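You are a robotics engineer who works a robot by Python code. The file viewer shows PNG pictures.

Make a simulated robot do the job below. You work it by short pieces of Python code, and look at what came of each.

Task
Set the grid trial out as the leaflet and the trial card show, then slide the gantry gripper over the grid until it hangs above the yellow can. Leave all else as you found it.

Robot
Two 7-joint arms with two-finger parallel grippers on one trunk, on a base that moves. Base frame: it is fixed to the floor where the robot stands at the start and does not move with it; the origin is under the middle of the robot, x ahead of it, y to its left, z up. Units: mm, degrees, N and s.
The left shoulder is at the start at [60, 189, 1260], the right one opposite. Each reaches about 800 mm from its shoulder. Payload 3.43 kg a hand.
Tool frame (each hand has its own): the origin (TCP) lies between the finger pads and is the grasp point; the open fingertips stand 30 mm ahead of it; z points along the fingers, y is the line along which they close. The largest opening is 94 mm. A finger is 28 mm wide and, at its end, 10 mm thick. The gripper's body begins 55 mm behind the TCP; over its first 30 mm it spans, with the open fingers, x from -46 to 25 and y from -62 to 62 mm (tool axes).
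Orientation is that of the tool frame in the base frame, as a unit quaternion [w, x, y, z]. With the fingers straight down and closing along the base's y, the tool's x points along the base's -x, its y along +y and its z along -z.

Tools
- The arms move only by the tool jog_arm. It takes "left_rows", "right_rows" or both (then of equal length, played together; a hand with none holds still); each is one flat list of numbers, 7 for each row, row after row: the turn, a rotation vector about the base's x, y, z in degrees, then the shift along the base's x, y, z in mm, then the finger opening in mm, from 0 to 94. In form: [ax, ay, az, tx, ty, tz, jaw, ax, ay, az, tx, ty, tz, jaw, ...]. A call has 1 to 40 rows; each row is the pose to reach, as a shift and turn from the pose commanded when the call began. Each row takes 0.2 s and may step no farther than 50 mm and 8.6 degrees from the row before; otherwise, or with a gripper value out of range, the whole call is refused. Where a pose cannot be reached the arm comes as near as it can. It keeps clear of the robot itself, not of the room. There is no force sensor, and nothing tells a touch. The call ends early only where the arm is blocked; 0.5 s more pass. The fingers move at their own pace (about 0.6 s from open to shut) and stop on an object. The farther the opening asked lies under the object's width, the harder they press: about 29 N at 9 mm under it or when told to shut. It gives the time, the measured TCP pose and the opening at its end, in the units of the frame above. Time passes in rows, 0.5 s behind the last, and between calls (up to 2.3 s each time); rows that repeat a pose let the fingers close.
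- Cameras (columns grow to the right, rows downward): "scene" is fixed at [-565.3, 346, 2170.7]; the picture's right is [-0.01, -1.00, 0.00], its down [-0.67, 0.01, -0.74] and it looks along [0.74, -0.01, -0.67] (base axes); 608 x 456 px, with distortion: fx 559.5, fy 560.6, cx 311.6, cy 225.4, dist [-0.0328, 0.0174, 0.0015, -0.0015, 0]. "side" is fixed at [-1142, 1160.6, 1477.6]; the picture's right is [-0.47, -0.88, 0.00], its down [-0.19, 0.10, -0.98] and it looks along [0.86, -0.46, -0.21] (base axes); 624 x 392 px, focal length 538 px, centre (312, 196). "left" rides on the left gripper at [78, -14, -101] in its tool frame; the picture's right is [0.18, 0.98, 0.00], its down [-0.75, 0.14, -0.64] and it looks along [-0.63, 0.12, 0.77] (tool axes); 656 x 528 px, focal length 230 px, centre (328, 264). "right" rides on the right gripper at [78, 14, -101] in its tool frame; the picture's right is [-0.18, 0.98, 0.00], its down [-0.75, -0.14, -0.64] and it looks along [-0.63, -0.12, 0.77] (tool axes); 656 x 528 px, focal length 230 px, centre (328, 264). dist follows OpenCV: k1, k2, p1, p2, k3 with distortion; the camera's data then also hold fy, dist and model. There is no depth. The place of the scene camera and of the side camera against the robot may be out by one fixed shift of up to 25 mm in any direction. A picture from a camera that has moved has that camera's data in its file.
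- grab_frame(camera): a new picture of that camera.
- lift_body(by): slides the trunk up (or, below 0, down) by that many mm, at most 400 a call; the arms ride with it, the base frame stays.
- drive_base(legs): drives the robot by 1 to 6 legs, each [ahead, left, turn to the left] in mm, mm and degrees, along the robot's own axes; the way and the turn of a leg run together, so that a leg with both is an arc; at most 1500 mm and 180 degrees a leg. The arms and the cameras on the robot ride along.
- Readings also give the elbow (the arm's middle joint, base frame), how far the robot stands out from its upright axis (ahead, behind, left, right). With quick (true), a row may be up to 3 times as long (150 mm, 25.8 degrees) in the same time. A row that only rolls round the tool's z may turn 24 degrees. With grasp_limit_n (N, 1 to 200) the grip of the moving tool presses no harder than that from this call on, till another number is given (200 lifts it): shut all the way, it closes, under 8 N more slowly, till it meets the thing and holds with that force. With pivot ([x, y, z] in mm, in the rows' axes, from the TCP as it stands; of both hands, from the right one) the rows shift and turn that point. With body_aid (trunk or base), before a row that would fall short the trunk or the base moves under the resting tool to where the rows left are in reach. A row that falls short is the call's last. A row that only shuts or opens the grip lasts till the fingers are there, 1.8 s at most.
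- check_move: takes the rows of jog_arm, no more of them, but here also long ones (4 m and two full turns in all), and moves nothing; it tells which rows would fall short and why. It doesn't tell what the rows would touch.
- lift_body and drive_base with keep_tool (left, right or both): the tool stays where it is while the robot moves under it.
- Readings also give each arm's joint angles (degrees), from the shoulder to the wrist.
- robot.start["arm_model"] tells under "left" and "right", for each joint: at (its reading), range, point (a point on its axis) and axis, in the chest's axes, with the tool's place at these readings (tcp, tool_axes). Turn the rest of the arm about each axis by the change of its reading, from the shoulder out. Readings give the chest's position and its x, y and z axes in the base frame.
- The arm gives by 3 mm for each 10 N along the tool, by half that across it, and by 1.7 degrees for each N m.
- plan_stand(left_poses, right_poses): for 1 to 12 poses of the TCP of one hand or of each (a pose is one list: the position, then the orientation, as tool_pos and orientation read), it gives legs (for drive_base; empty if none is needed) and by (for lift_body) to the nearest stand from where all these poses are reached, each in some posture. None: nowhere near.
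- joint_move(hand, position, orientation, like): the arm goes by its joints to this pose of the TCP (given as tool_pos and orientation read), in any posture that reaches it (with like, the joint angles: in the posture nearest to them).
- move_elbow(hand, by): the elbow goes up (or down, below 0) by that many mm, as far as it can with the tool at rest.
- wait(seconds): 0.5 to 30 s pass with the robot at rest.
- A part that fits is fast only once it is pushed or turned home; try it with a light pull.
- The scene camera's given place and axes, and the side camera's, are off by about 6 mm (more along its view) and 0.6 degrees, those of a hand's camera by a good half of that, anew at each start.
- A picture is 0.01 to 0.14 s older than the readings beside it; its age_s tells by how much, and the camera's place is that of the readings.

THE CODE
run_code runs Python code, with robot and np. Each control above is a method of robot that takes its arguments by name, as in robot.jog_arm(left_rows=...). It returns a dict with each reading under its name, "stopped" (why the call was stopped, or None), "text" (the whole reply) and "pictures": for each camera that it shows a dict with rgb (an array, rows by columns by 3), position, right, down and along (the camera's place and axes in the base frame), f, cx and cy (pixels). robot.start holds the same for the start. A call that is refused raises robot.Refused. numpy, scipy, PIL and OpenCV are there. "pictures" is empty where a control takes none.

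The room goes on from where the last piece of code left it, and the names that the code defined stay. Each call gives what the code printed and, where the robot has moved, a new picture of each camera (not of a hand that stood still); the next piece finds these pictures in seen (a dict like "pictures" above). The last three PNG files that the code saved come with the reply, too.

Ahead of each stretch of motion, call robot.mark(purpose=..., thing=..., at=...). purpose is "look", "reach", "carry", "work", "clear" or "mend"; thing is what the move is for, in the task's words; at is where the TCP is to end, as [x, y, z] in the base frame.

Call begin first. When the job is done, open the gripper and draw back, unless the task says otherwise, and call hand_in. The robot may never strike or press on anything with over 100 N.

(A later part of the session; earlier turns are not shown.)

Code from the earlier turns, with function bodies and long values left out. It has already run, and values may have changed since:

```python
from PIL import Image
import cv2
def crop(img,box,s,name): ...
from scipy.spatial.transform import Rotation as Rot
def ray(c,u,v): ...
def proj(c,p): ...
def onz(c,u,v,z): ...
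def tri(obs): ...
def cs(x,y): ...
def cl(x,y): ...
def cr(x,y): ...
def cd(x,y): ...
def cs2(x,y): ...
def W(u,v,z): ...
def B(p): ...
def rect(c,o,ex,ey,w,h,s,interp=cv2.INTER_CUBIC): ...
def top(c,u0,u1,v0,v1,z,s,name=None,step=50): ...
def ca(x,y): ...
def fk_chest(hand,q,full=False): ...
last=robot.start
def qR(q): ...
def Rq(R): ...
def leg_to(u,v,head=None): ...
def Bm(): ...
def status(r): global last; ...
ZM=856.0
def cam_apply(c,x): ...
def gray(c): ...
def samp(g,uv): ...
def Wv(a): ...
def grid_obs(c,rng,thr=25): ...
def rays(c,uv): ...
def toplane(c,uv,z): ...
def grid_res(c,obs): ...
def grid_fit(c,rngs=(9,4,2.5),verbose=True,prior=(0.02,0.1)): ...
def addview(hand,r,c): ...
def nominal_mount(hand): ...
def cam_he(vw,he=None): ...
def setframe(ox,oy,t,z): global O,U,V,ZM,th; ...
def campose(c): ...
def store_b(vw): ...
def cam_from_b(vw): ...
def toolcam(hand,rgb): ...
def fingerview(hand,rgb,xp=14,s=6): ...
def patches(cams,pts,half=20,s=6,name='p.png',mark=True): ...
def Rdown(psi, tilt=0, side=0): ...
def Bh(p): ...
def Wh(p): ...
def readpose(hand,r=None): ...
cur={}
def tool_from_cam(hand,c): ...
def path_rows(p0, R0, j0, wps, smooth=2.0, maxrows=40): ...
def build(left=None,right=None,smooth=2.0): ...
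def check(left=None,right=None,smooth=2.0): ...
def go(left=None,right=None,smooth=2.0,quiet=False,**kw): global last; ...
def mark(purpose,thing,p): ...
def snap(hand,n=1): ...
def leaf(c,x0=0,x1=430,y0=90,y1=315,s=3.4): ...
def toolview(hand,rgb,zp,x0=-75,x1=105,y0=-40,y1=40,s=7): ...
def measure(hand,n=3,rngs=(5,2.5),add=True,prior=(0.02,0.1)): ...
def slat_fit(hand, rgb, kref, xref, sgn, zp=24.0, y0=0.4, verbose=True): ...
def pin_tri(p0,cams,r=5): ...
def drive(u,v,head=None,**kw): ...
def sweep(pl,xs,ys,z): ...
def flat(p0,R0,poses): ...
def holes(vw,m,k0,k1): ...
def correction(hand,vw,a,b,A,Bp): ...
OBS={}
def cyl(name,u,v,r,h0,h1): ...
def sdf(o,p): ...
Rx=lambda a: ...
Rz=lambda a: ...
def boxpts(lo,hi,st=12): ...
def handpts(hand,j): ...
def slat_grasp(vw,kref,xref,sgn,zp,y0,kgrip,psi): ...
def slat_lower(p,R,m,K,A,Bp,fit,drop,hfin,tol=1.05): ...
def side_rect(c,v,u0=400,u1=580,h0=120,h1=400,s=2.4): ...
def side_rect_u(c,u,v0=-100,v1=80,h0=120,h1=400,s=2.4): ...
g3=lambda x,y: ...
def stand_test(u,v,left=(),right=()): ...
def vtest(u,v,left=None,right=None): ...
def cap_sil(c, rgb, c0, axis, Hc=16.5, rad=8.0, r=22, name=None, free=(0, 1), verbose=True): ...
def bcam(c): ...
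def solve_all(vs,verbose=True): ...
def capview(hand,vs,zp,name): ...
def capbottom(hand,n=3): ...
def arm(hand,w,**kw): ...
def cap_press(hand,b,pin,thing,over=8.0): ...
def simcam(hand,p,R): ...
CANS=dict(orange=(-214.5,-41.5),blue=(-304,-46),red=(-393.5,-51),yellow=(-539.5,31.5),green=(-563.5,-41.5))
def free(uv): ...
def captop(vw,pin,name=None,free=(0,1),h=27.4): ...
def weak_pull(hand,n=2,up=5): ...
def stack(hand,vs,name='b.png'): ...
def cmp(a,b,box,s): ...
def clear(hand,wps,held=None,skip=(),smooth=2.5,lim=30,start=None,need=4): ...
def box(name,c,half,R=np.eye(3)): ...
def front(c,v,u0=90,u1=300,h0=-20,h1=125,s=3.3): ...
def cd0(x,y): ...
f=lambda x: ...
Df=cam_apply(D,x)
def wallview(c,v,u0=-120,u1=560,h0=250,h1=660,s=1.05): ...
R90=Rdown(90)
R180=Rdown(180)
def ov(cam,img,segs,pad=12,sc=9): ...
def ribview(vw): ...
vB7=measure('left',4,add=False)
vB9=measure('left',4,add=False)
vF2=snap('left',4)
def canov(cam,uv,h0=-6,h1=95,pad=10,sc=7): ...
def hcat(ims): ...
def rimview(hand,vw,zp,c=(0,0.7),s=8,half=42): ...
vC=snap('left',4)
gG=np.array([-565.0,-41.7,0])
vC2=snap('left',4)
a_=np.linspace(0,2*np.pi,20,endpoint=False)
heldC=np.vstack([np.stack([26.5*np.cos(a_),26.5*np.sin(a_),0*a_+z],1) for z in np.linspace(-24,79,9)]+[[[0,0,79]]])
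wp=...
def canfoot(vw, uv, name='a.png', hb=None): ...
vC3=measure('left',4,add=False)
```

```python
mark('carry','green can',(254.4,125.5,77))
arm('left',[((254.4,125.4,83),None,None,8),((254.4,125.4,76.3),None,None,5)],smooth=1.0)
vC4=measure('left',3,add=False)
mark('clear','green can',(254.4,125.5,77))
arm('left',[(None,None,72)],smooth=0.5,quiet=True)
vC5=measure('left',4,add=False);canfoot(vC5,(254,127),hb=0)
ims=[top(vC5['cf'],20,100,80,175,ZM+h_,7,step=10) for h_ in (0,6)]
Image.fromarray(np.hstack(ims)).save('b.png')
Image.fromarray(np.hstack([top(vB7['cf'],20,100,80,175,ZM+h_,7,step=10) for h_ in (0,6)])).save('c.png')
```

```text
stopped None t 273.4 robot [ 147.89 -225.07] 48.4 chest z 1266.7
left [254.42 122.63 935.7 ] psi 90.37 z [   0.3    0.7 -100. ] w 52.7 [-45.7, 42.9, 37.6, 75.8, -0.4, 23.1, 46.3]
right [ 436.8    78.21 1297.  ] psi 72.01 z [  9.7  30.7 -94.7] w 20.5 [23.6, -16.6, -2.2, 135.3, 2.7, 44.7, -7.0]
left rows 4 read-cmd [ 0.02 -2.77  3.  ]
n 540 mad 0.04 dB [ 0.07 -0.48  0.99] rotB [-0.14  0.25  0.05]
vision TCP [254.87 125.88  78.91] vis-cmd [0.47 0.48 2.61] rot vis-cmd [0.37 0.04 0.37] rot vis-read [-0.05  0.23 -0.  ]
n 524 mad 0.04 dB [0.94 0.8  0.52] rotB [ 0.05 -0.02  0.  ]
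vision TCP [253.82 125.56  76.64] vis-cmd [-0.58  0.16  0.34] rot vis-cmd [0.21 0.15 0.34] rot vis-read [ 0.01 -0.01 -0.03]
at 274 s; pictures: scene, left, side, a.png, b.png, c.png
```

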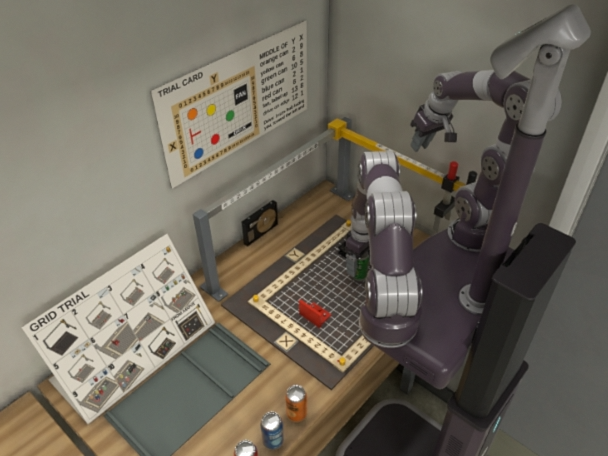

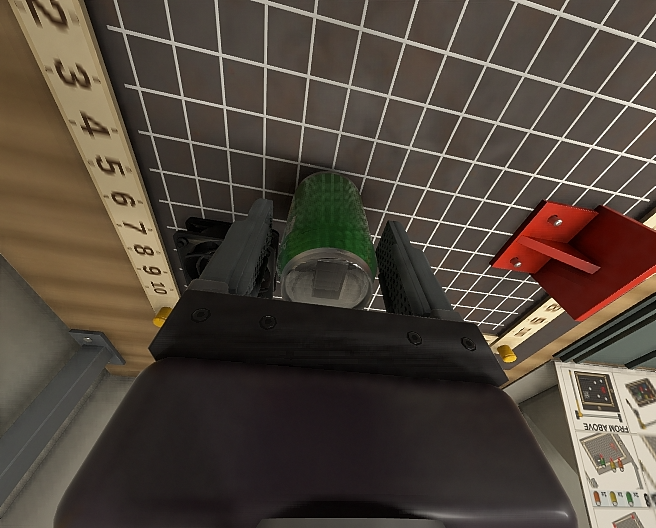

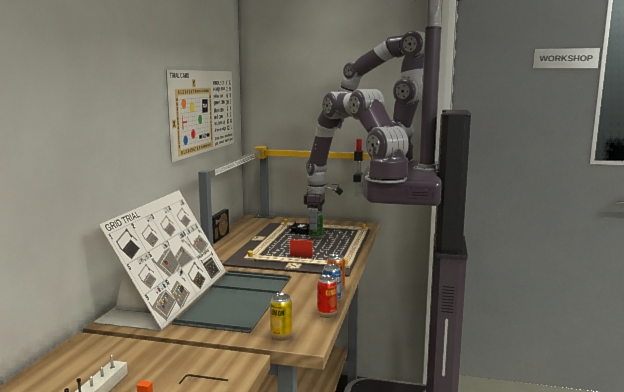

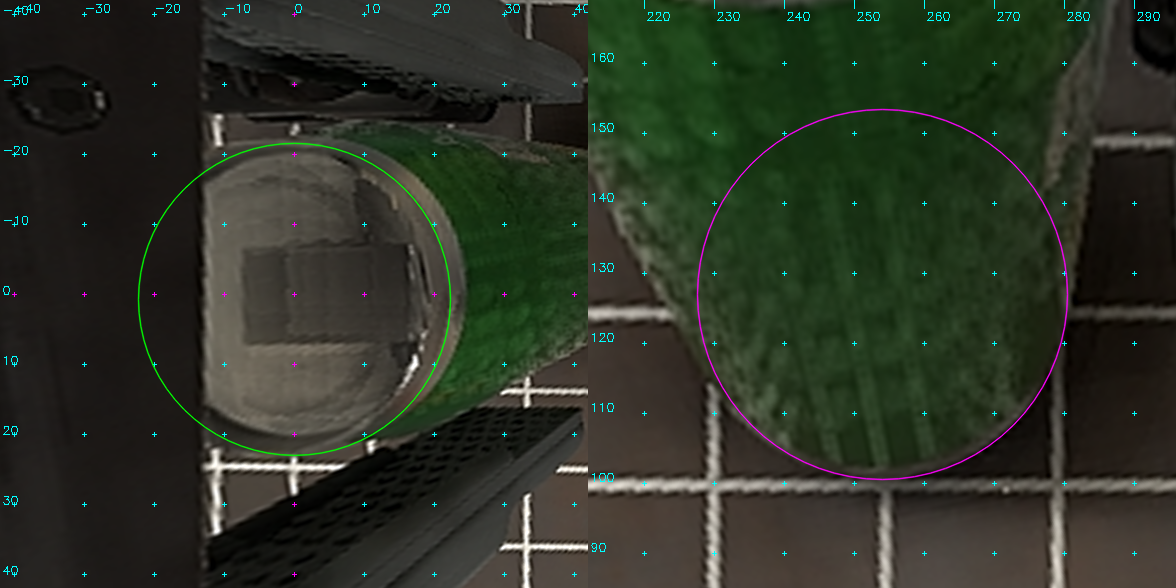

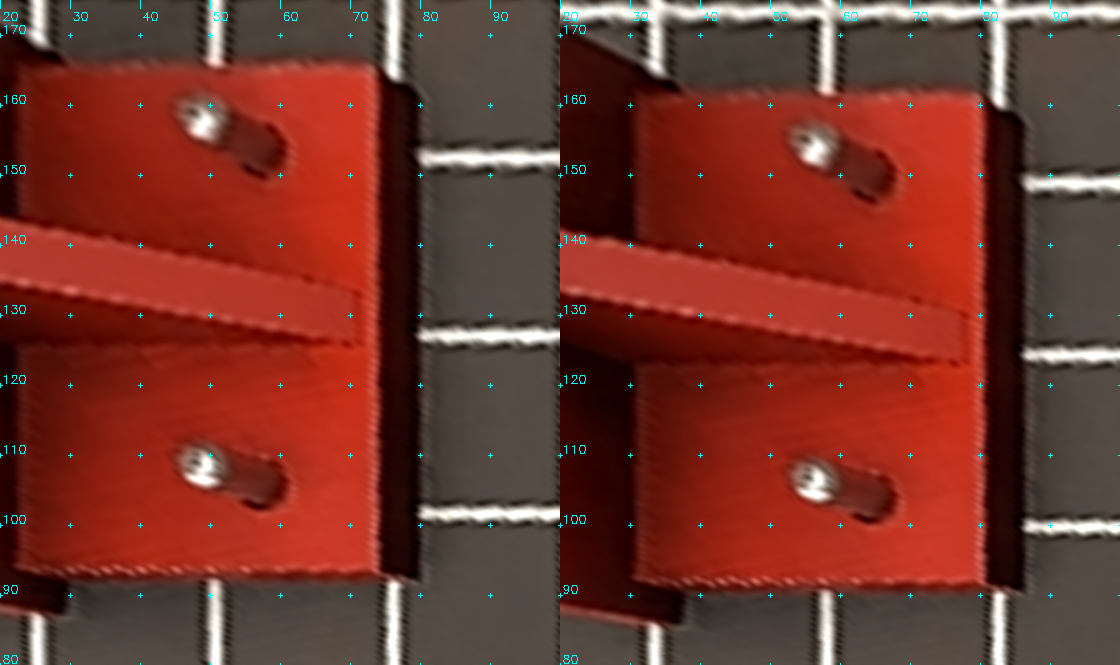

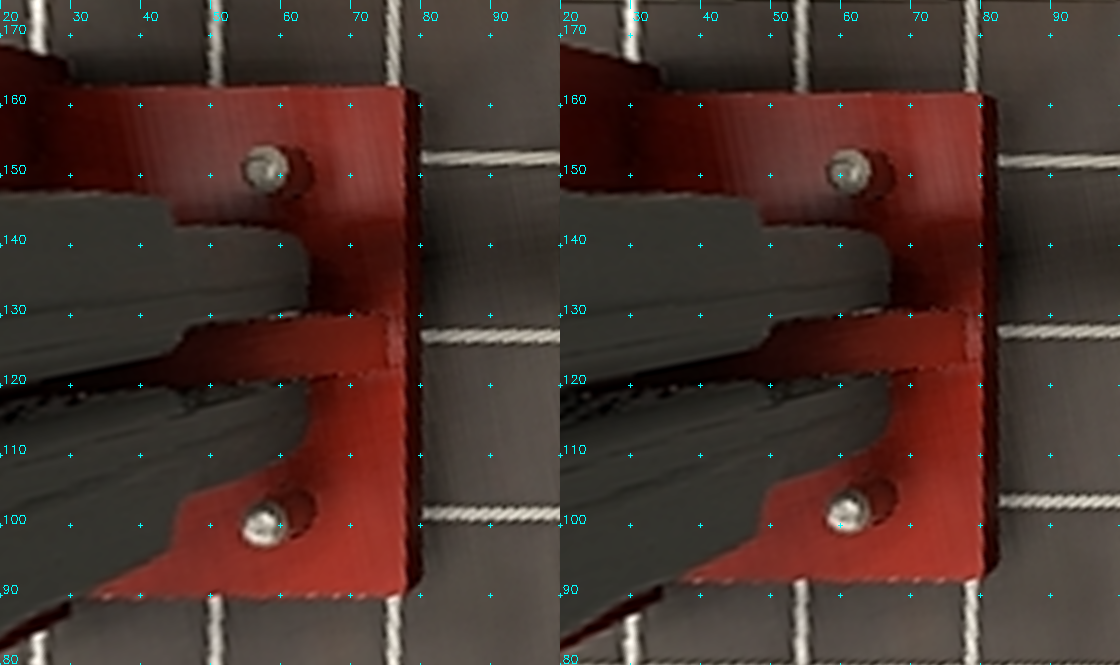

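```python
cyl('green',254,127,26.5,0,101)
gY=np.array([-539.6,31.5,0])
wp=[((254.2,126,135),None,72,28),((200,125,165),None,72,42),((-100,115,170),R90,72,46),((-470,45,168),R90,72,46),(gY+[0,0,156],R90,72,35),(gY+[0,0,137],R90,72,22)]
clear('left',wp)
mark('reach','yellow can',gY+[0,0,137])
arm('left',wp)
vC=snap('left',4);print(tool_from_cam('left',vC['cf'])[0])
Image.fromarray(rimview('left',vC,43)).save('a.png')
```

```text
rows 24 clearances {('hand', 'fan'): (28.2, 1), ('hand', 'green'): (4.0, 3), ('hand', 'yellow'): (14.5, 24)}
stopped None t 280.2 robot [ 147.89 -225.07] 48.4 chest z 1267.2
left [-539.81   30.52  995.4 ] psi 90.37 z [  -0.3    0.3 -100. ] w 72.2 [68.5, 60.7, 17.3, 50.6, 0.2, 51.2, -68.4]
right [ 434.1    76.88 1297.3 ] psi 72.04 z [ 10.   30.7 -94.6] w 20.5 [23.8, -16.6, -2.2, 135.3, 2.8, 44.7, -7.2]
left rows 24 read-cmd [-0.21 -0.98  2.  ]
[-538.74   30.89  139.58]
at 280 s; pictures: scene, left, side, a.png
```

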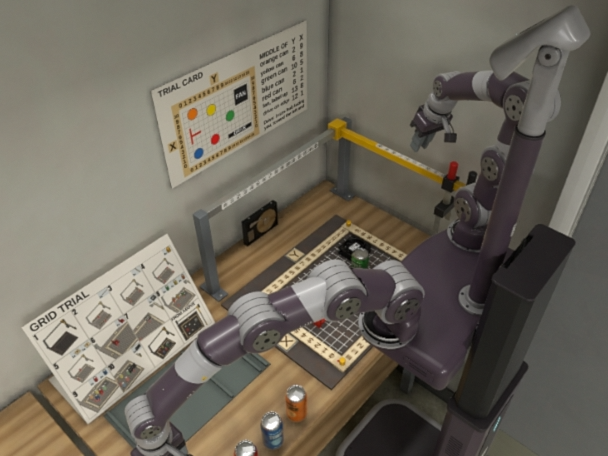

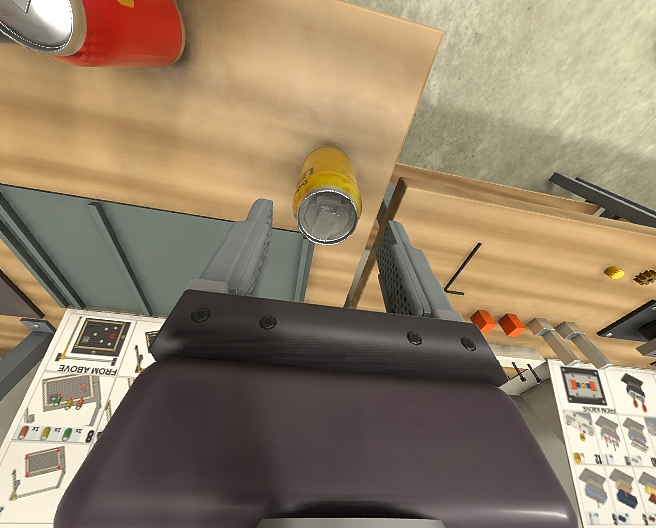

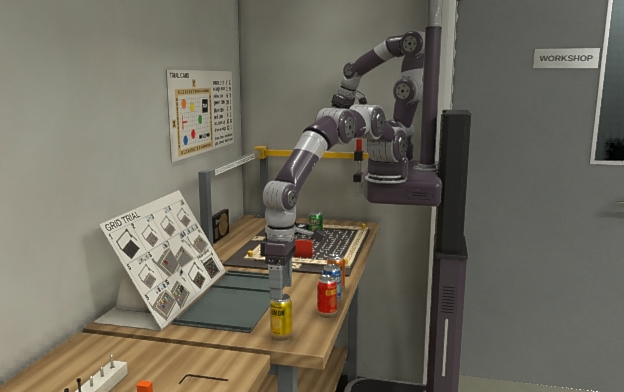

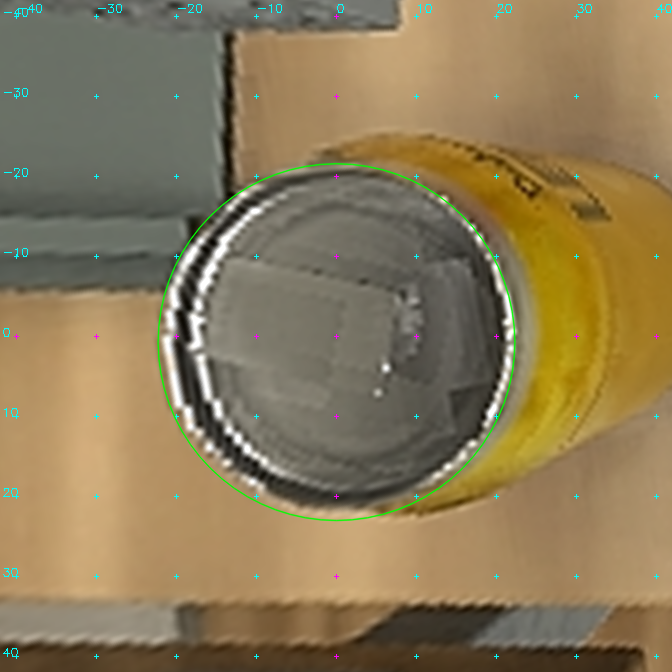

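```python
gY=np.array([-539.3,31.9,0])
mark('reach','yellow can',gY+[0,0,70])
arm('left',[(gY+[0,0,70],R90,70,22)],smooth=1.5,quiet=True)
arm('left',[(None,None,40)],smooth=0.5)
assert 50<last['left_width']<55
OBS.pop('yellow')
wp=[(gY+[0,0,110],None,40,24),((-490,70,150),None,None,38),((-150,180,172),None,None,46),((90,204,172),None,None,46),((152.8,202.4,135),None,None,35),((152.8,202.4,92),None,None,22)]
clear('left',wp,held=heldC,need=12)
mark('carry','yellow can',(152.8,202.4,78))
arm('left',wp)
vC3=measure('left',4,add=False);canfoot(vC3,(152.4,203.2),hb=vC3['tp'][2]-78.8)
```

```text
stopped None t 283.2 robot [ 147.89 -225.07] 48.4 chest z 1267.1
left [-537.56   31.45  927.3 ] psi 90.37 z [   0.1    0.6 -100. ] w 53.0 [68.6, 71.1, 16.6, 44.6, 0.5, 47.5, -68.7]
right [ 434.02   76.67 1297.4 ] psi 72.04 z [ 10.   30.7 -94.6] w 20.5 [23.8, -16.5, -2.2, 135.3, 2.8, 44.7, -7.3]
left rows 2 read-cmd [ 1.74 -0.45  0.9 ]
rows 24 clearances {('held', 'bwall'): (29.3, 17)}
stopped None t 288.9 robot [ 147.89 -225.07] 48.4 chest z 1266.0
left [154.07 202.83 950.3 ] psi 90.27 z [  -0.1    0.7 -100. ] w 40.2 [-28.1, 41.3, 36.3, 77.6, -0.6, 24.4, 28.8]
right [ 435.16   78.09 1295.3 ] psi 72.01 z [  9.7  30.7 -94.7] w 20.5 [23.6, -16.6, -2.2, 135.3, 2.7, 44.7, -7.0]
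left rows 23 read-cmd [1.27 0.43 1.9 ]
n 375 mad 0.05 dB [1.71 0.53 0.05] rotB [-0.05 -0.07  0.02]
vision TCP [153.87 203.21  93.21] vis-cmd [1.07 0.81 1.21] rot vis-cmd [0.46 0.09 0.3 ] rot vis-read [0.05 0.03 0.03]
at 289 s; pictures: scene, left, side, a.png
```

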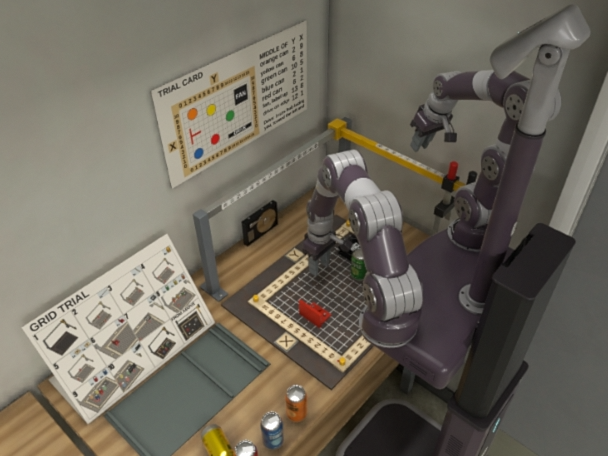

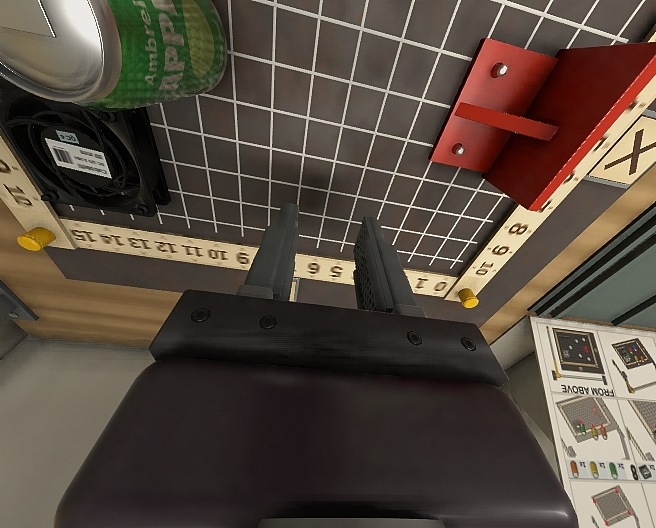

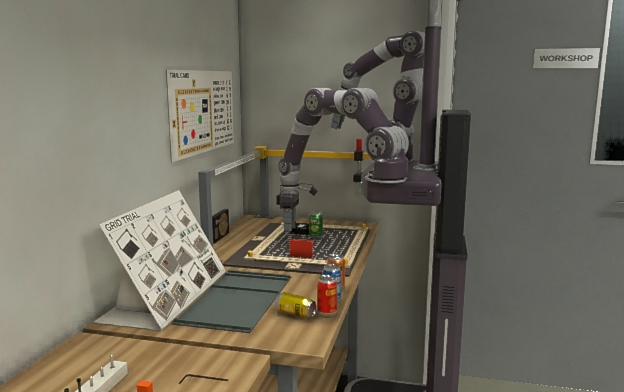

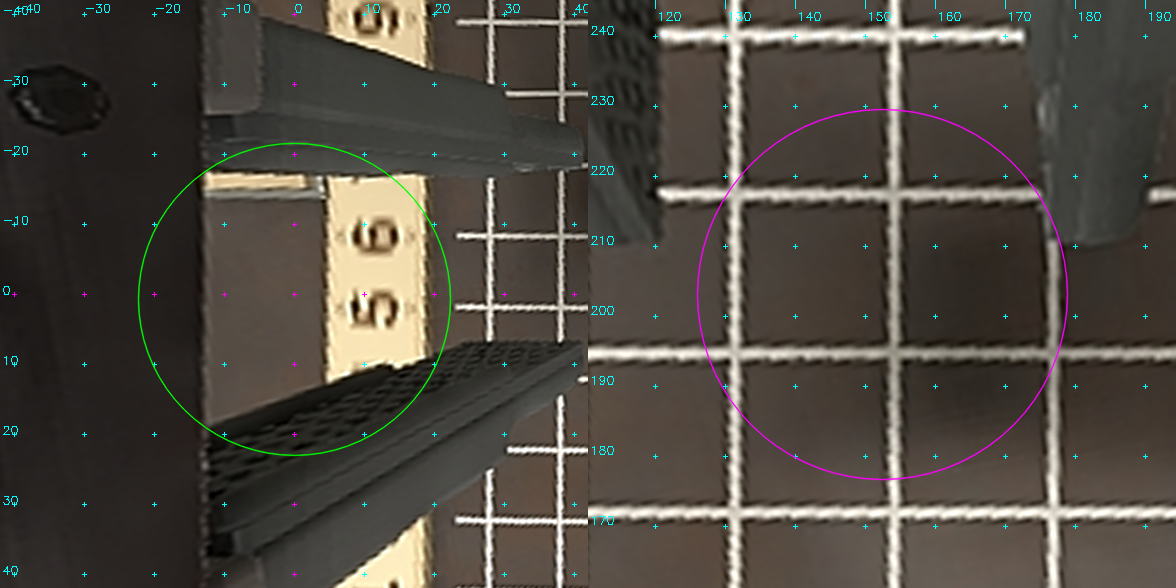

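```python
print(last['text'])
pl=path_rows(gY+[0,0,70],R90,40,wp,2.0)
rows=np.array(flat(gY+[0,0,70],R90,pl)).reshape(-1,7);print(rows[:6].tolist())
s=snap('scene',6);d=snap('side',6);dd=dict(Df);dd['rgb']=d['rgb']
crop(s['rgb'],(180,380,330,456),8,'a.png')
crop(d['rgb'],(250,245,370,335),10,'b.png')
Image.fromarray(hcat([canov(dd,CANS[k][:2]) for k in ('red','blue','orange')]+[canov(s,CANS[k][:2]) for k in ('red','blue','orange')])).save('c.png')
```

```text
clock: 288.9
left_tool_pos: [598.3, 303.4, 950.3]
left_orientation: [0.003, -0.412, 0.911, 0.002]
left_width: 40.2
left_joint angles: [-28.1, 41.3, 36.3, 77.6, -0.6, 24.4, 28.8]
left_elbow: [461.3, 251.4, 1385.8]
right_tool_pos: [725.7, 23.5, 1295.3]
right_orientation: [0.157, -0.259, 0.952, 0.044]
right_width: 20.5
right_joint angles: [23.6, -16.6, -2.2, 135.3, 2.7, 44.7, -7.0]
right_elbow: [434.8, -120.5, 1580.2]
left joints allow a turn about the tool's z of: [200.0, -140.0]
trunk travel left (down, up): [-839.0, 151.0]
robot x, y, heading: [309.6, -12.5, 48.4]
stands out: [478.0, 253.0, 277.0, 335.0]
chest position: [312.0, -12.6, 1266.0]
chest axes: [[0.6624, 0.7492, -0.0009], [-0.7492, 0.6624, 0.0007], [0.0011, 0.0003, 1.0]]
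[[0.0, 0.0, 0.0, 0.0, -0.0, 6.052, 40.0], [0.0, 0.0, 0.0, 0.845, -0.058, 23.542, 40.0], [0.0, 0.0, 0.0, 13.603, -0.927, 45.787, 40.0], [0.0, 0.0, 0.0, 41.381, -3.289, 65.9, 40.0], [0.0, 0.0, 0.0, 76.96, -12.098, 78.855, 40.0], [0.0, 0.0, 0.0, 117.187, -28.357, 83.699, 40.0]]
at 289 s; pictures: a.png, b.png, c.png
```

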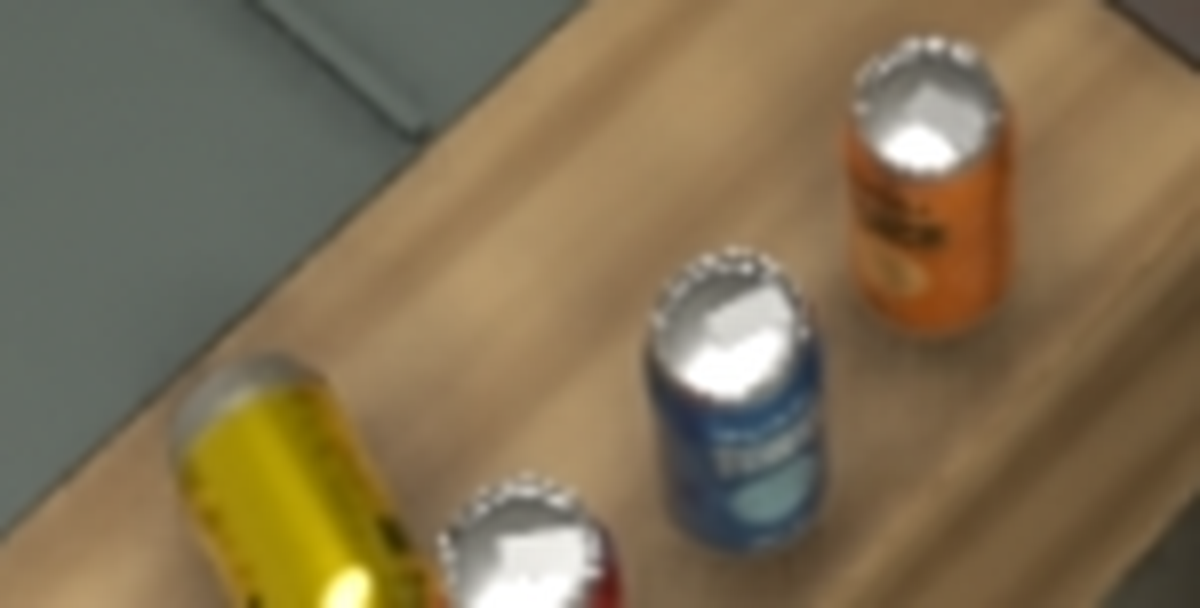

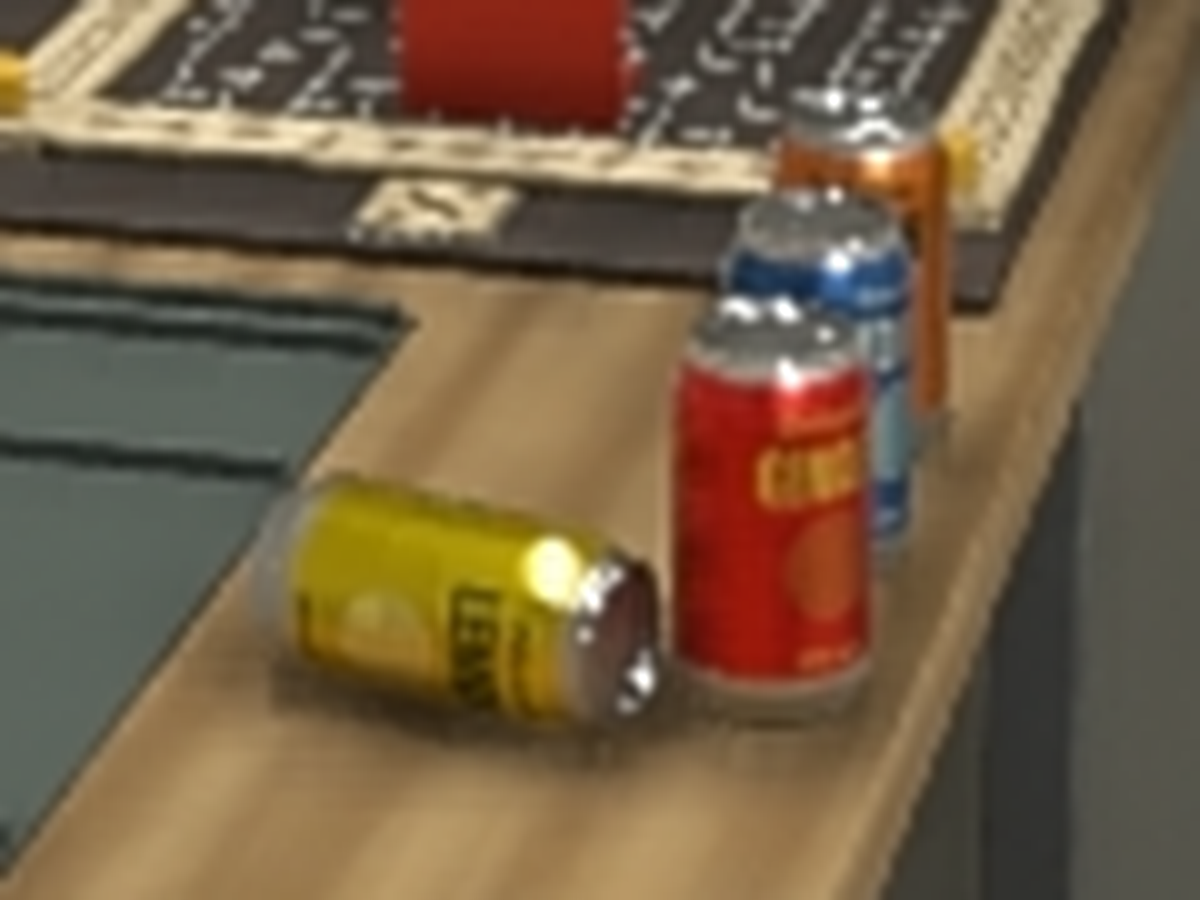

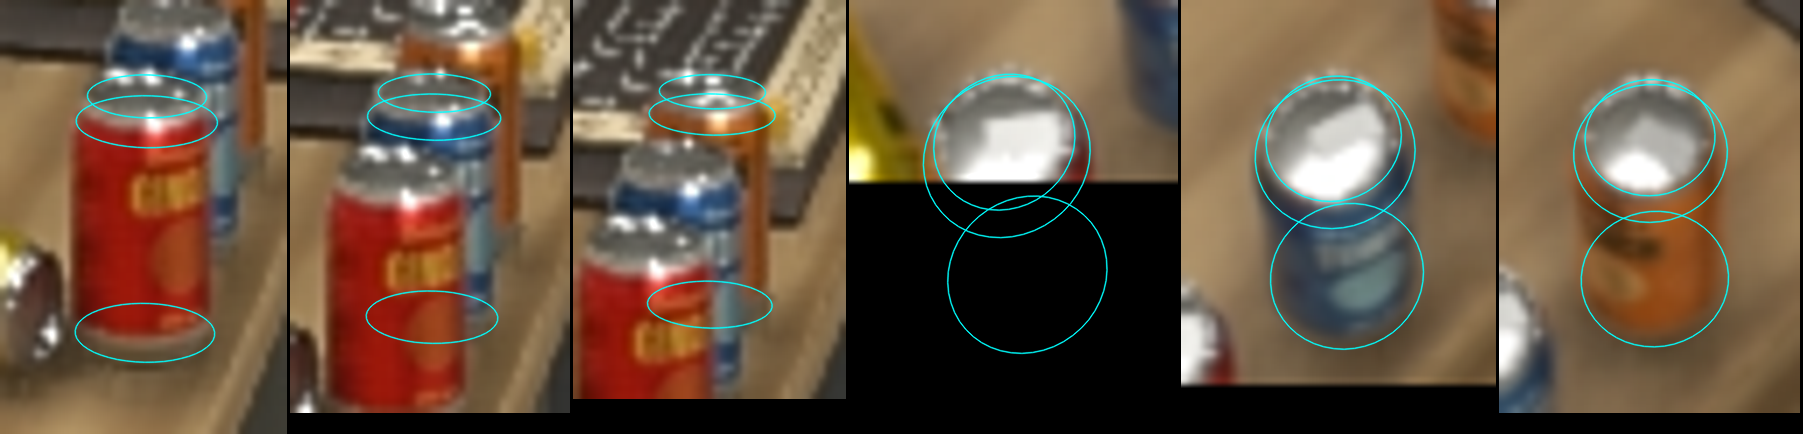

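```python
print(vB9['r']['text'][-700:]);print('-----');print(vF2['r']['text'][:400])
print([k for k in vB9['r'].keys()])
import inspect
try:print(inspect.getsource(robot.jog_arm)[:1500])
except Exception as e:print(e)
print(robot.start['text'][:3000])
```

```text
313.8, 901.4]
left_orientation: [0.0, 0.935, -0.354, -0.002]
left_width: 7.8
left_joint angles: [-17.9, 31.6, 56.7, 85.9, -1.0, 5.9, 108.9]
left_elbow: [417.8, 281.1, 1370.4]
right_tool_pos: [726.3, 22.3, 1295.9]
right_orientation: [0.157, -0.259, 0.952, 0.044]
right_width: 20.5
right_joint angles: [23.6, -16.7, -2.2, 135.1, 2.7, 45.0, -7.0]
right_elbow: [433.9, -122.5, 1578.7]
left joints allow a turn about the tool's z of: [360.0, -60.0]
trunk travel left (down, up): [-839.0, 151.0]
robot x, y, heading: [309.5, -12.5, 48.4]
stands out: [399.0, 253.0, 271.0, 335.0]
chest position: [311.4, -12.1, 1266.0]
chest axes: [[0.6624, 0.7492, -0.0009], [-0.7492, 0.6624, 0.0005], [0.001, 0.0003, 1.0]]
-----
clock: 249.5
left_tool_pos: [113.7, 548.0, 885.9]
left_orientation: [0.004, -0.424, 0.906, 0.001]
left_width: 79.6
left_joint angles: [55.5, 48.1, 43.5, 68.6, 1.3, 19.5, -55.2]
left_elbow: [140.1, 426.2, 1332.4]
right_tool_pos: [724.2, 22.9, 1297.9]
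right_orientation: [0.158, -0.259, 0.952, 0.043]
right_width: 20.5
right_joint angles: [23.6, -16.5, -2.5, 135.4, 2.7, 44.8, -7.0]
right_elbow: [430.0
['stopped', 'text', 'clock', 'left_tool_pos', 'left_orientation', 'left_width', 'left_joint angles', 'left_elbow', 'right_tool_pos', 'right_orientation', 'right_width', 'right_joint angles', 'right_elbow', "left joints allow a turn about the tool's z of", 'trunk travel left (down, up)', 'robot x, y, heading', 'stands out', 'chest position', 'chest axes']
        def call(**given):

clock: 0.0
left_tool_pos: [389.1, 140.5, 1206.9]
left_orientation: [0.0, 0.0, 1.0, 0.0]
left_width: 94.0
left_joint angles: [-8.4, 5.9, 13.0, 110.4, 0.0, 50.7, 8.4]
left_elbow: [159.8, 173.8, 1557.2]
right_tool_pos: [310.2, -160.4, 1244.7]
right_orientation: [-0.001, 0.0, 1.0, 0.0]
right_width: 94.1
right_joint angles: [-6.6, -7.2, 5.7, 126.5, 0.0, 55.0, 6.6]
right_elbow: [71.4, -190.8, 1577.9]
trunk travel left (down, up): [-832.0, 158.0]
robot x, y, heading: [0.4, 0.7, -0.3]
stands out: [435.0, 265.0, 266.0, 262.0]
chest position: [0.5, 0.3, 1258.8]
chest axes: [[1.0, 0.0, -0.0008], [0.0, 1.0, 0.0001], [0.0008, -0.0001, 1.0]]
at 289 s; pictures: none, as the robot has not moved
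```

```python
def lying(c,head,hc=20):
    a=np.array([np.cos(np.radians(head)),np.sin(np.radians(head)),0]);b=np.cross([0,0,1.],a);t=np.linspace(0,2*np.pi,40)
    c=np.array([c[0],c[1],hc])
    return [[c+a*l+r*(np.cos(x)*b+np.sin(x)*np.array([0,0,1.])) for x in t] for l,r in ((50.5,22.3),(41,26.5),(-44.5,26.5),(-50.5,22))]
Image.fromarray(np.hstack([top(s,-500,-360,-30,130,ZM+20,4.5,step=20),top(dd,-500,-360,-30,130,ZM+20,4.5,step=20)])).save('a.png')
for c_,hd in [((-428,38),-100)]:
    Image.fromarray(hcat([ov(s,s['rgb'],lying(c_,hd),8,12),ov(dd,dd['rgb'],lying(c_,hd),8,12)])).save('b.png')
```

```text
at 289 s; pictures: a.png, b.png
```

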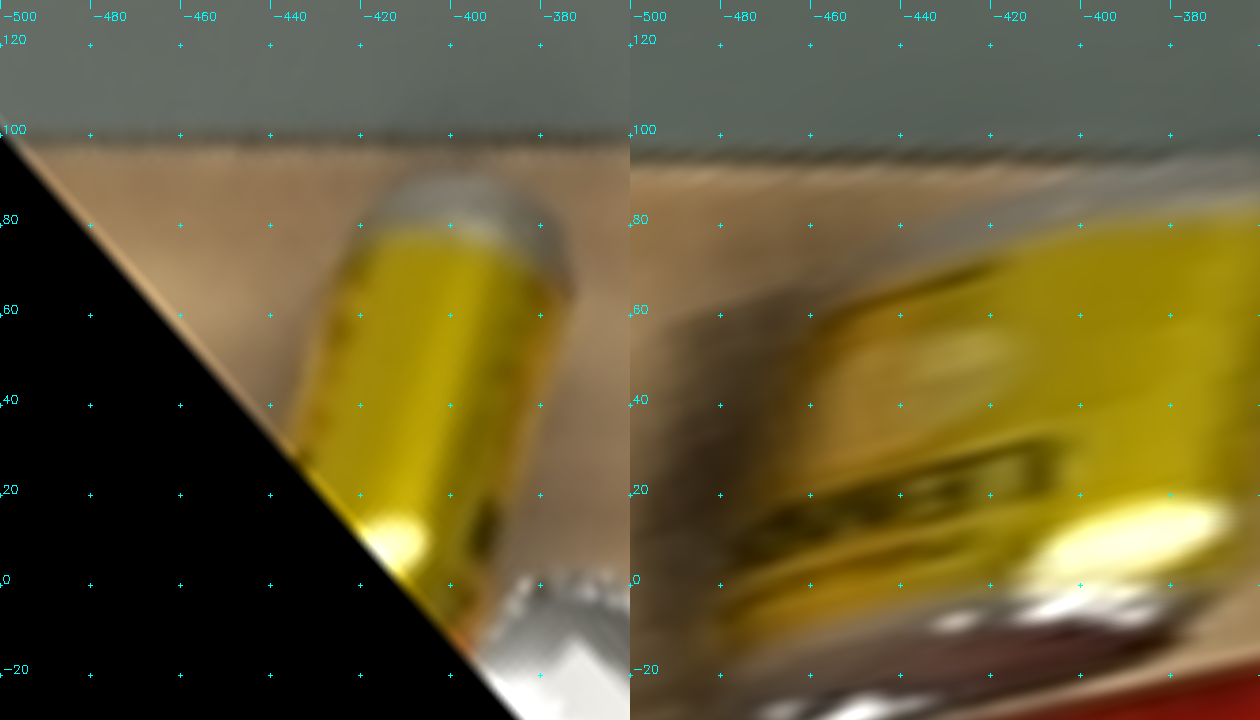

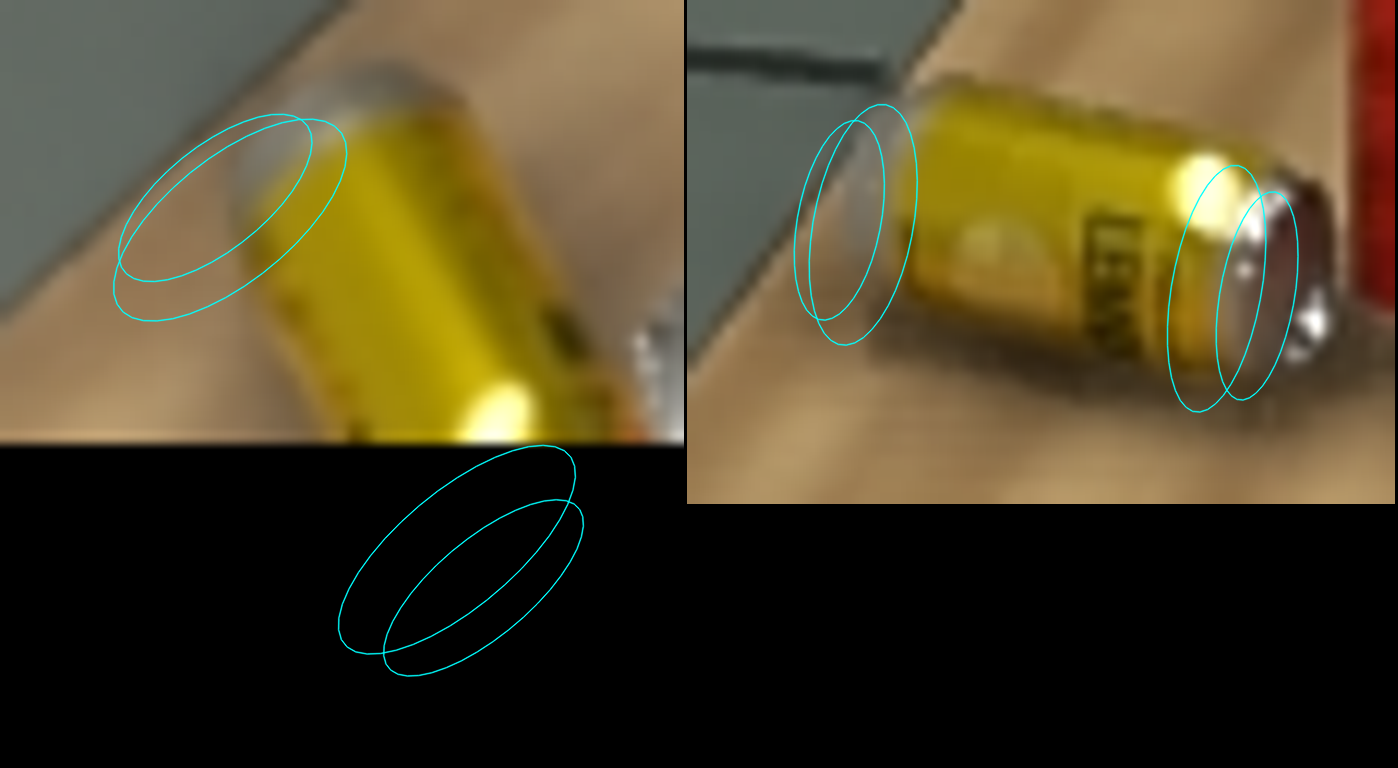

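```python
cY=np.array([-410.5,32,20.]);hdY=-105.5
Image.fromarray(hcat([ov(s,s['rgb'],lying(cY,hdY),8,12),ov(dd,dd['rgb'],lying(cY,hdY),8,12)])).save('b.png')
aY=np.array([np.cos(np.radians(hdY)),np.sin(np.radians(hdY)),0])
th0=6
R0=Rdown(hdY+180,th0)
p0=cY+aY*6+[0,0,8]
def canpts(c,a):
    b=np.cross([0,0,1.],a) if abs(a[2])<0.9 else np.array([1.,0,0]);b/=np.linalg.norm(b);e=np.cross(a,b)
    return np.vstack([c+a*l+26.5*(np.cos(t)*b+np.sin(t)*e) for l in np.linspace(-50.5,50.5,9) for t in a_])
heldY=(canpts(cY,aY)-p0)@R0
cT=(cY-p0)@R0
wp1=[((152.8,202.4,135),None,50,28),((60,190,165),None,60,44),((-340,70,150),Rdown(78,3),70,46),(p0+[0,0,100],R0,70,35),(p0+[0,0,58],R0,70,22)]
clear('left',wp1+[(p0,R0,68,15)],need=0)
for psf in (140,150,160,170):
    Rf=Rdown(psf,th0-90);pf=np.array([152.4,203.2,50.5])-Rf@cT
    print(psf,pf,Rf@R0.T@aY)
    wp2=[(p0+[0,0,40],R0,0,15),(p0+[20,40,130],Rdown(80,0),0,30),((-150,170,200),Rdown(120,-45),0,40),((pf[0]-30,pf[1],190),Rf,0,40),(pf+[0,0,90],Rf,0,25),(pf,Rf,0,20)]
    clear('left',wp2,held=heldY,start=(p0,R0,53),need=-50)
    r=check(wp1+[(p0,R0,68,15)]+wp2)
```

```text
rows 24 clearances {('hand', 'red'): (11.0, 24)}
140 [146.27 208.34  56.5 ] [0. 0. 1.]
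rows 30 clearances {('hand', 'red'): (11.3, 1), ('held', 'red'): (1.2, 1), ('hand', 'postL'): (25.4, 21), ('hand', 'capBL'): (22.0, 30)}
50 left hand would fall short: row 17, 18, 19, 20, 21, 22, 23, 24, 25 (row 17: joint 6 at its end (1 is at the shoulder); short by 68.0 mm and 15.0 degrees; the last pose is in reach with the trunk moved by -150.0 mm; with body_aid the robot looks for a place from which the rows are in reach)
150 [145.47 207.2   56.5 ] [0. 0. 1.]
rows 30 clearances {('hand', 'red'): (11.3, 1), ('held', 'red'): (1.2, 1), ('hand', 'bwall'): (29.8, 27), ('hand', 'capBL'): (9.5, 30), ('hand', 'bplate'): (23.7, 30)}
50 left hand would fall short: row 17, 18, 19, 20, 21, 22, 23, 24, 25 (row 17: joint 6 at its end (1 is at the shoulder); short by 66.0 mm and 15.0 degrees; another posture of the arm reaches the last pose; with body_aid the robot looks for a place from which the rows are in reach)
160 [144.88 205.94  56.5 ] [-0.  0.  1.]
rows 30 clearances {('hand', 'red'): (11.3, 1), ('held', 'red'): (1.2, 1), ('hand', 'bwall'): (13.4, 30), ('hand', 'capBL'): (9.5, 30), ('hand', 'bplate'): (12.1, 30)}
51 left hand would fall short: row 17, 18, 19, 20, 21, 22, 23, 24, 25, 26 (row 17: joint 6 at its end (1 is at the shoulder); short by 10.0 mm and 2.0 degrees; another posture of the arm reaches the last pose; with body_aid the robot looks for a place from which the rows are in reach)
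170 [144.52 204.59  56.5 ] [-0.  0.  1.]
rows 31 clearances {('hand', 'red'): (11.3, 1), ('held', 'red'): (1.2, 1), ('hand', 'bwall'): (-3.4, 28), ('hand', 'brib'): (23.4, 29), ('hand', 'bplate'): (10.5, 31), ('hand', 'capBL'): (25.4, 31)}
52 left hand would fall short: row 17, 18, 19, 20, 21, 22, 23, 24, 25, 26 (row 17: joint 6 at its end (1 is at the shoulder); short by 44.0 mm and 10.0 degrees; another posture of the arm reaches the last pose; with body_aid the robot looks for a place from which the rows are in reach)
at 289 s; pictures: scene, side, b.png
```

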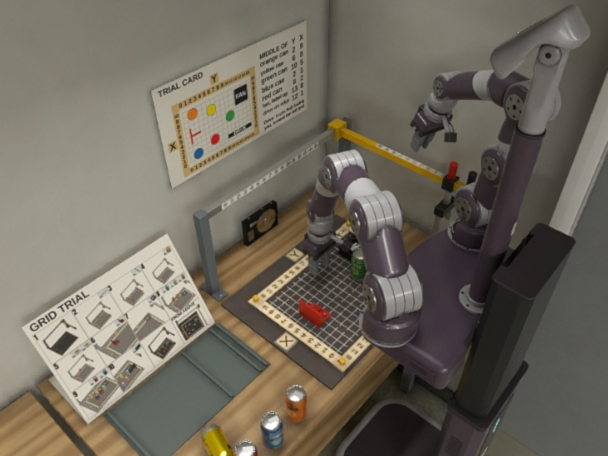

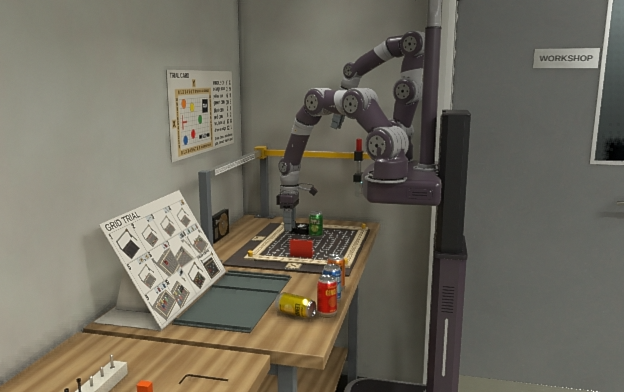

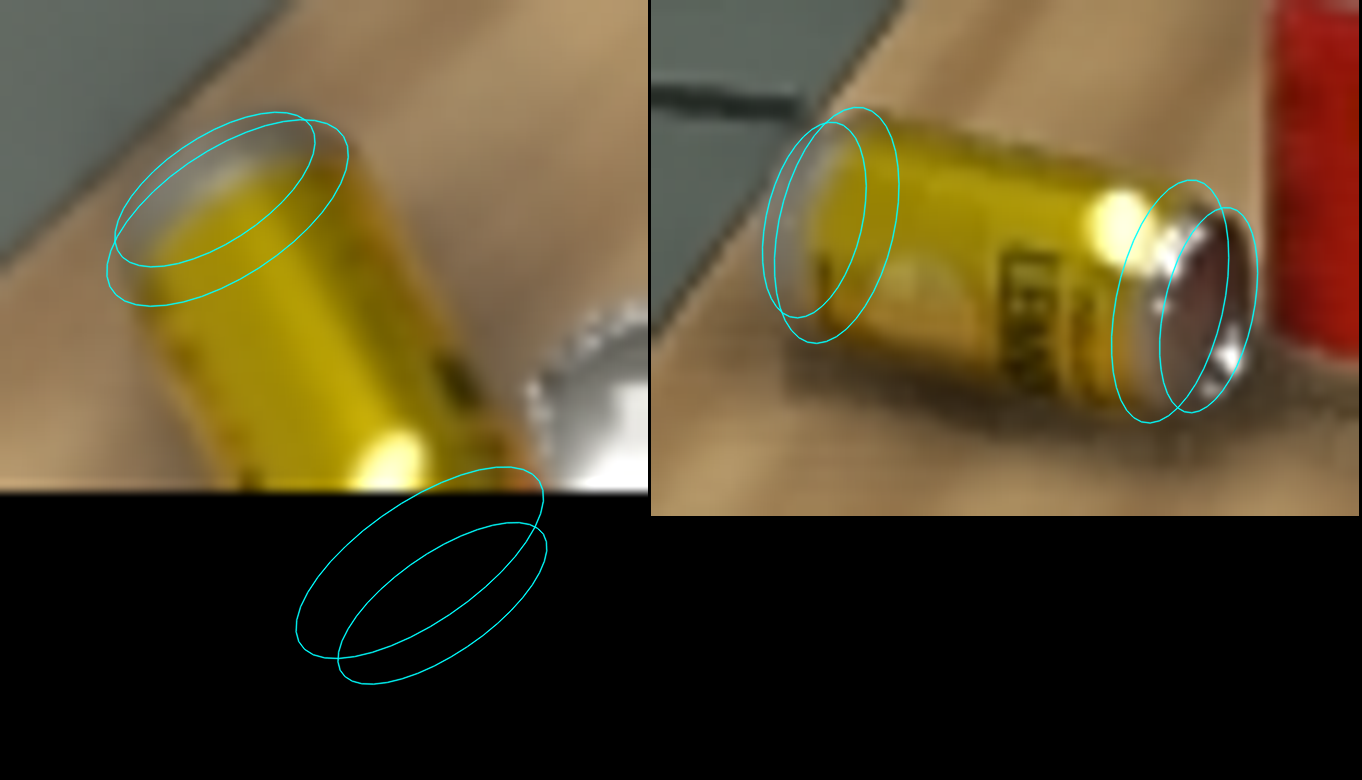

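```python
from scipy.optimize import least_squares
AM=robot.start['arm_model']
def fk(hand,q,full=False):
    m=AM[hand];R=np.eye(3);t=np.zeros(3);P_=[]
    for i in range(7):
        p=R@np.array(m['point'][i])+t;ax=R@np.array(m['axis'][i]);P_.append(p)
        Ri=Rot.from_rotvec(ax/np.linalg.norm(ax)*np.radians(q[i]-m['at'][i])).as_matrix()
        R=Ri@R;t=Ri@(t-p)+p
    p=R@np.array(m['tcp'])+t;Rt=R@np.array(m['tool_axes']).T
    C=np.array(last['chest axes']).T;c=np.array(last['chest position'])
    out=(Bh(C@p+c),Bm()@C@Rt)
    return out+(np.array([Bh(C@x+c) for x in P_]),) if full else out
q=last['left_joint angles'];p,R=fk('left',q);print(p,np.degrees(Rot.from_matrix(R@cur['left'][1].T).as_rotvec()),readpose('left')[0])
def ik(hand,p,R,q0,w=0.02):
    lo,hi=np.array(AM[hand]['range']).T;q0=np.clip(q0,lo+1e-3,hi-1e-3)
    def f(q):
        a,b=fk(hand,q);return np.r_[a-p,3*np.degrees(Rot.from_matrix(b@R.T).as_rotvec()),w*(q-q0)]
    r=least_squares(f,q0,bounds=(lo,hi));return r.x,np.abs(r.fun[:6]).max()
q0,e=ik('left',p0,R0,[60,45,40,70,0,20,-70]);print(q0.round(),e)
rng=np.random.default_rng(0)
for psf in (140,150,155,160,170):
    Rf=Rdown(psf,th0-90);pf=np.array([152.4,203.2,50.5])-Rf@cT
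    for g_ in ([-10,60,30,60,90,-80,0],[-10,60,30,60,-90,-80,0],[-10,60,30,60,90,-80,120],[-10,60,30,60,-90,-80,-120]):
        q,e=ik('left',pf,Rf,np.array(g_,float))
        if e<1:print(psf,q.round(),round(e,2))
```

```text
[153.89 200.79  93.47] [0.46 0.06 0.27] [154.07 202.83  93.9 ]
[ 66.  50.  44.  63.  16.  23. -96.] 0.015786796877968634
150 [  -1.  104.   21.   10. -116. -105. -141.] 0.01
150 [  -1.  104.   11.   28. -117. -102. -147.] 0.02
155 [  -0.   97.   32.   12. -113. -101. -144.] 0.02
155 [  -0.   98.   18.   33. -115.  -98. -151.] 0.01
160 [   1.   90.   40.   15. -111.  -97. -147.] 0.02
160 [   1.   92.   24.   37. -111.  -94. -155.] 0.01
170 [   2.   81.   52.   19. -104.  -90. -153.] 0.02
170 [   2.   85.   33.   43. -104.  -88. -161.] 0.01
at 289 s; pictures: none, as the robot has not moved
```

```python
R0=Rdown(hdY+180);p0=np.r_[cY[:2],27.5]
heldY=(canpts(cY,aY)-p0)@R0
wp1=[((152.8,202.4,135),None,50,28),((60,190,165),None,60,44),((-330,75,140),Rdown(78),70,46),(p0+[0,0,80],R0,72,35),(p0+[0,0,57],R0,72,22)]
clear('left',wp1+[(p0,R0,70,15)],need=0)
c2=np.array([-305,72,20.]);p2=np.r_[c2[:2],27.5]
wp2=[(p0+[2,8,14],R0,0,8),(p0+[14,45,26],Rdown(88),0,25),(p2+[-10,5,26],Rdown(174),0,35),(p2+[0,0,14],R180,0,15),(p2,R180,0,8)]
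clear('left',wp2,held=heldY,start=(p0,R0,53),need=-50)
R3=Rdown(180,45);p3=c2+[15,0,10]
wp3=[(p3,R3,64,10,8)]
clear('left',wp3,start=(p2,R180,64),need=-50)
heldY2=(canpts(c2,np.array([1.,0,0]))-p3)@R3;cT=(c2-p3)@R3
Rf=Rdown(180,-45);pf=np.array([152.4,203.2,50.5])-Rf@cT;print(pf)
wp4=[(p3+[0,0,30],R3,0,10),(p3+[20,30,110],Rdown(180,30),0,30),((-100,190,185),Rdown(180,-15),0,36),((110,203,165),Rf,0,36),(pf+[0,0,60],Rf,0,25),(pf,Rf,0,20)]
clear('left',wp4,held=heldY2,start=(p3,R3,53),need=-50)
r=check(wp1+[(p0,R0,70,15)]+wp2+wp3+wp4)
q=np.array([66,50,44,63,0,23,-80.])
for p_,R_,j_ in path_rows(p0,R0,53,wp2+wp3+wp4)[::3]:
    q,e=ik('left',p_,R_,q);print(p_.round(),q.round(),round(e,1))
```

```text
rows 23 clearances {('hand', 'red'): (23.5, 23)}
rows 20 clearances {('hand', 'red'): (24.8, 1), ('held', 'red'): (2.0, 1), ('hand', 'blue'): (29.5, 19)}
rows 9 clearances {('hand', 'blue'): (29.5, 1), ('hand', 'orange'): (25.0, 7)}
[142.4 203.2  65.5]
rows 25 clearances {('hand', 'orange'): (25.0, 1)}
68 every row is in reach
[-410.   33.   29.] [ 62.  50.  43.  62.   0.  24. -77.] 0.0
[-402.   60.   48.] [ 58.  48.  43.  63.   0.  26. -66.] 0.0
[-380.   77.   54.] [ 54.  45.  44.  66.   0.  25. -39.] 0.0
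[-357.   77.   54.] [ 53.  42.  46.  69.   0.  22. -13.] 0.0
[-335.   77.   54.] [51. 40. 49. 73.  0. 19. 12.] 0.0
[-312.   75.   49.] [49. 38. 51. 76.  0. 16. 37.] 0.0
[-304.   72.   28.] [ 46.  35.  62.  69. -15.  11.  58.] 0.0
[-296.   72.   29.] [ 34.  19.  95.  50. -92.  22. 145.] 0.1
[-290.   72.   38.] [  24.   25.   95.   52. -106.   42.  169.] 0.0
[-285.   80.   80.] [  24.   13.   91.   64. -101.   38.  163.] 0.0
[-247.  114.  146.] [ 24.  11.  62.  90. -73.  23. 135.] 0.0
[-158.  160.  170.] [20. 11. 56. 86. -1. 28. 71.] 0.0
[-63. 192. 181.] [15. 13. 58. 78. 31. 42. 50.] 0.0
[ 43. 199. 171.] [ 6. 16. 63. 72. 53. 47. 41.] 0.0
[127. 203. 144.] [-4. 24. 67. 64. 70. 49. 34.] 0.0
[142. 203.  85.] [-6. 36. 68. 55. 75. 47. 30.] 0.0
at 289 s; pictures: scene, side
```

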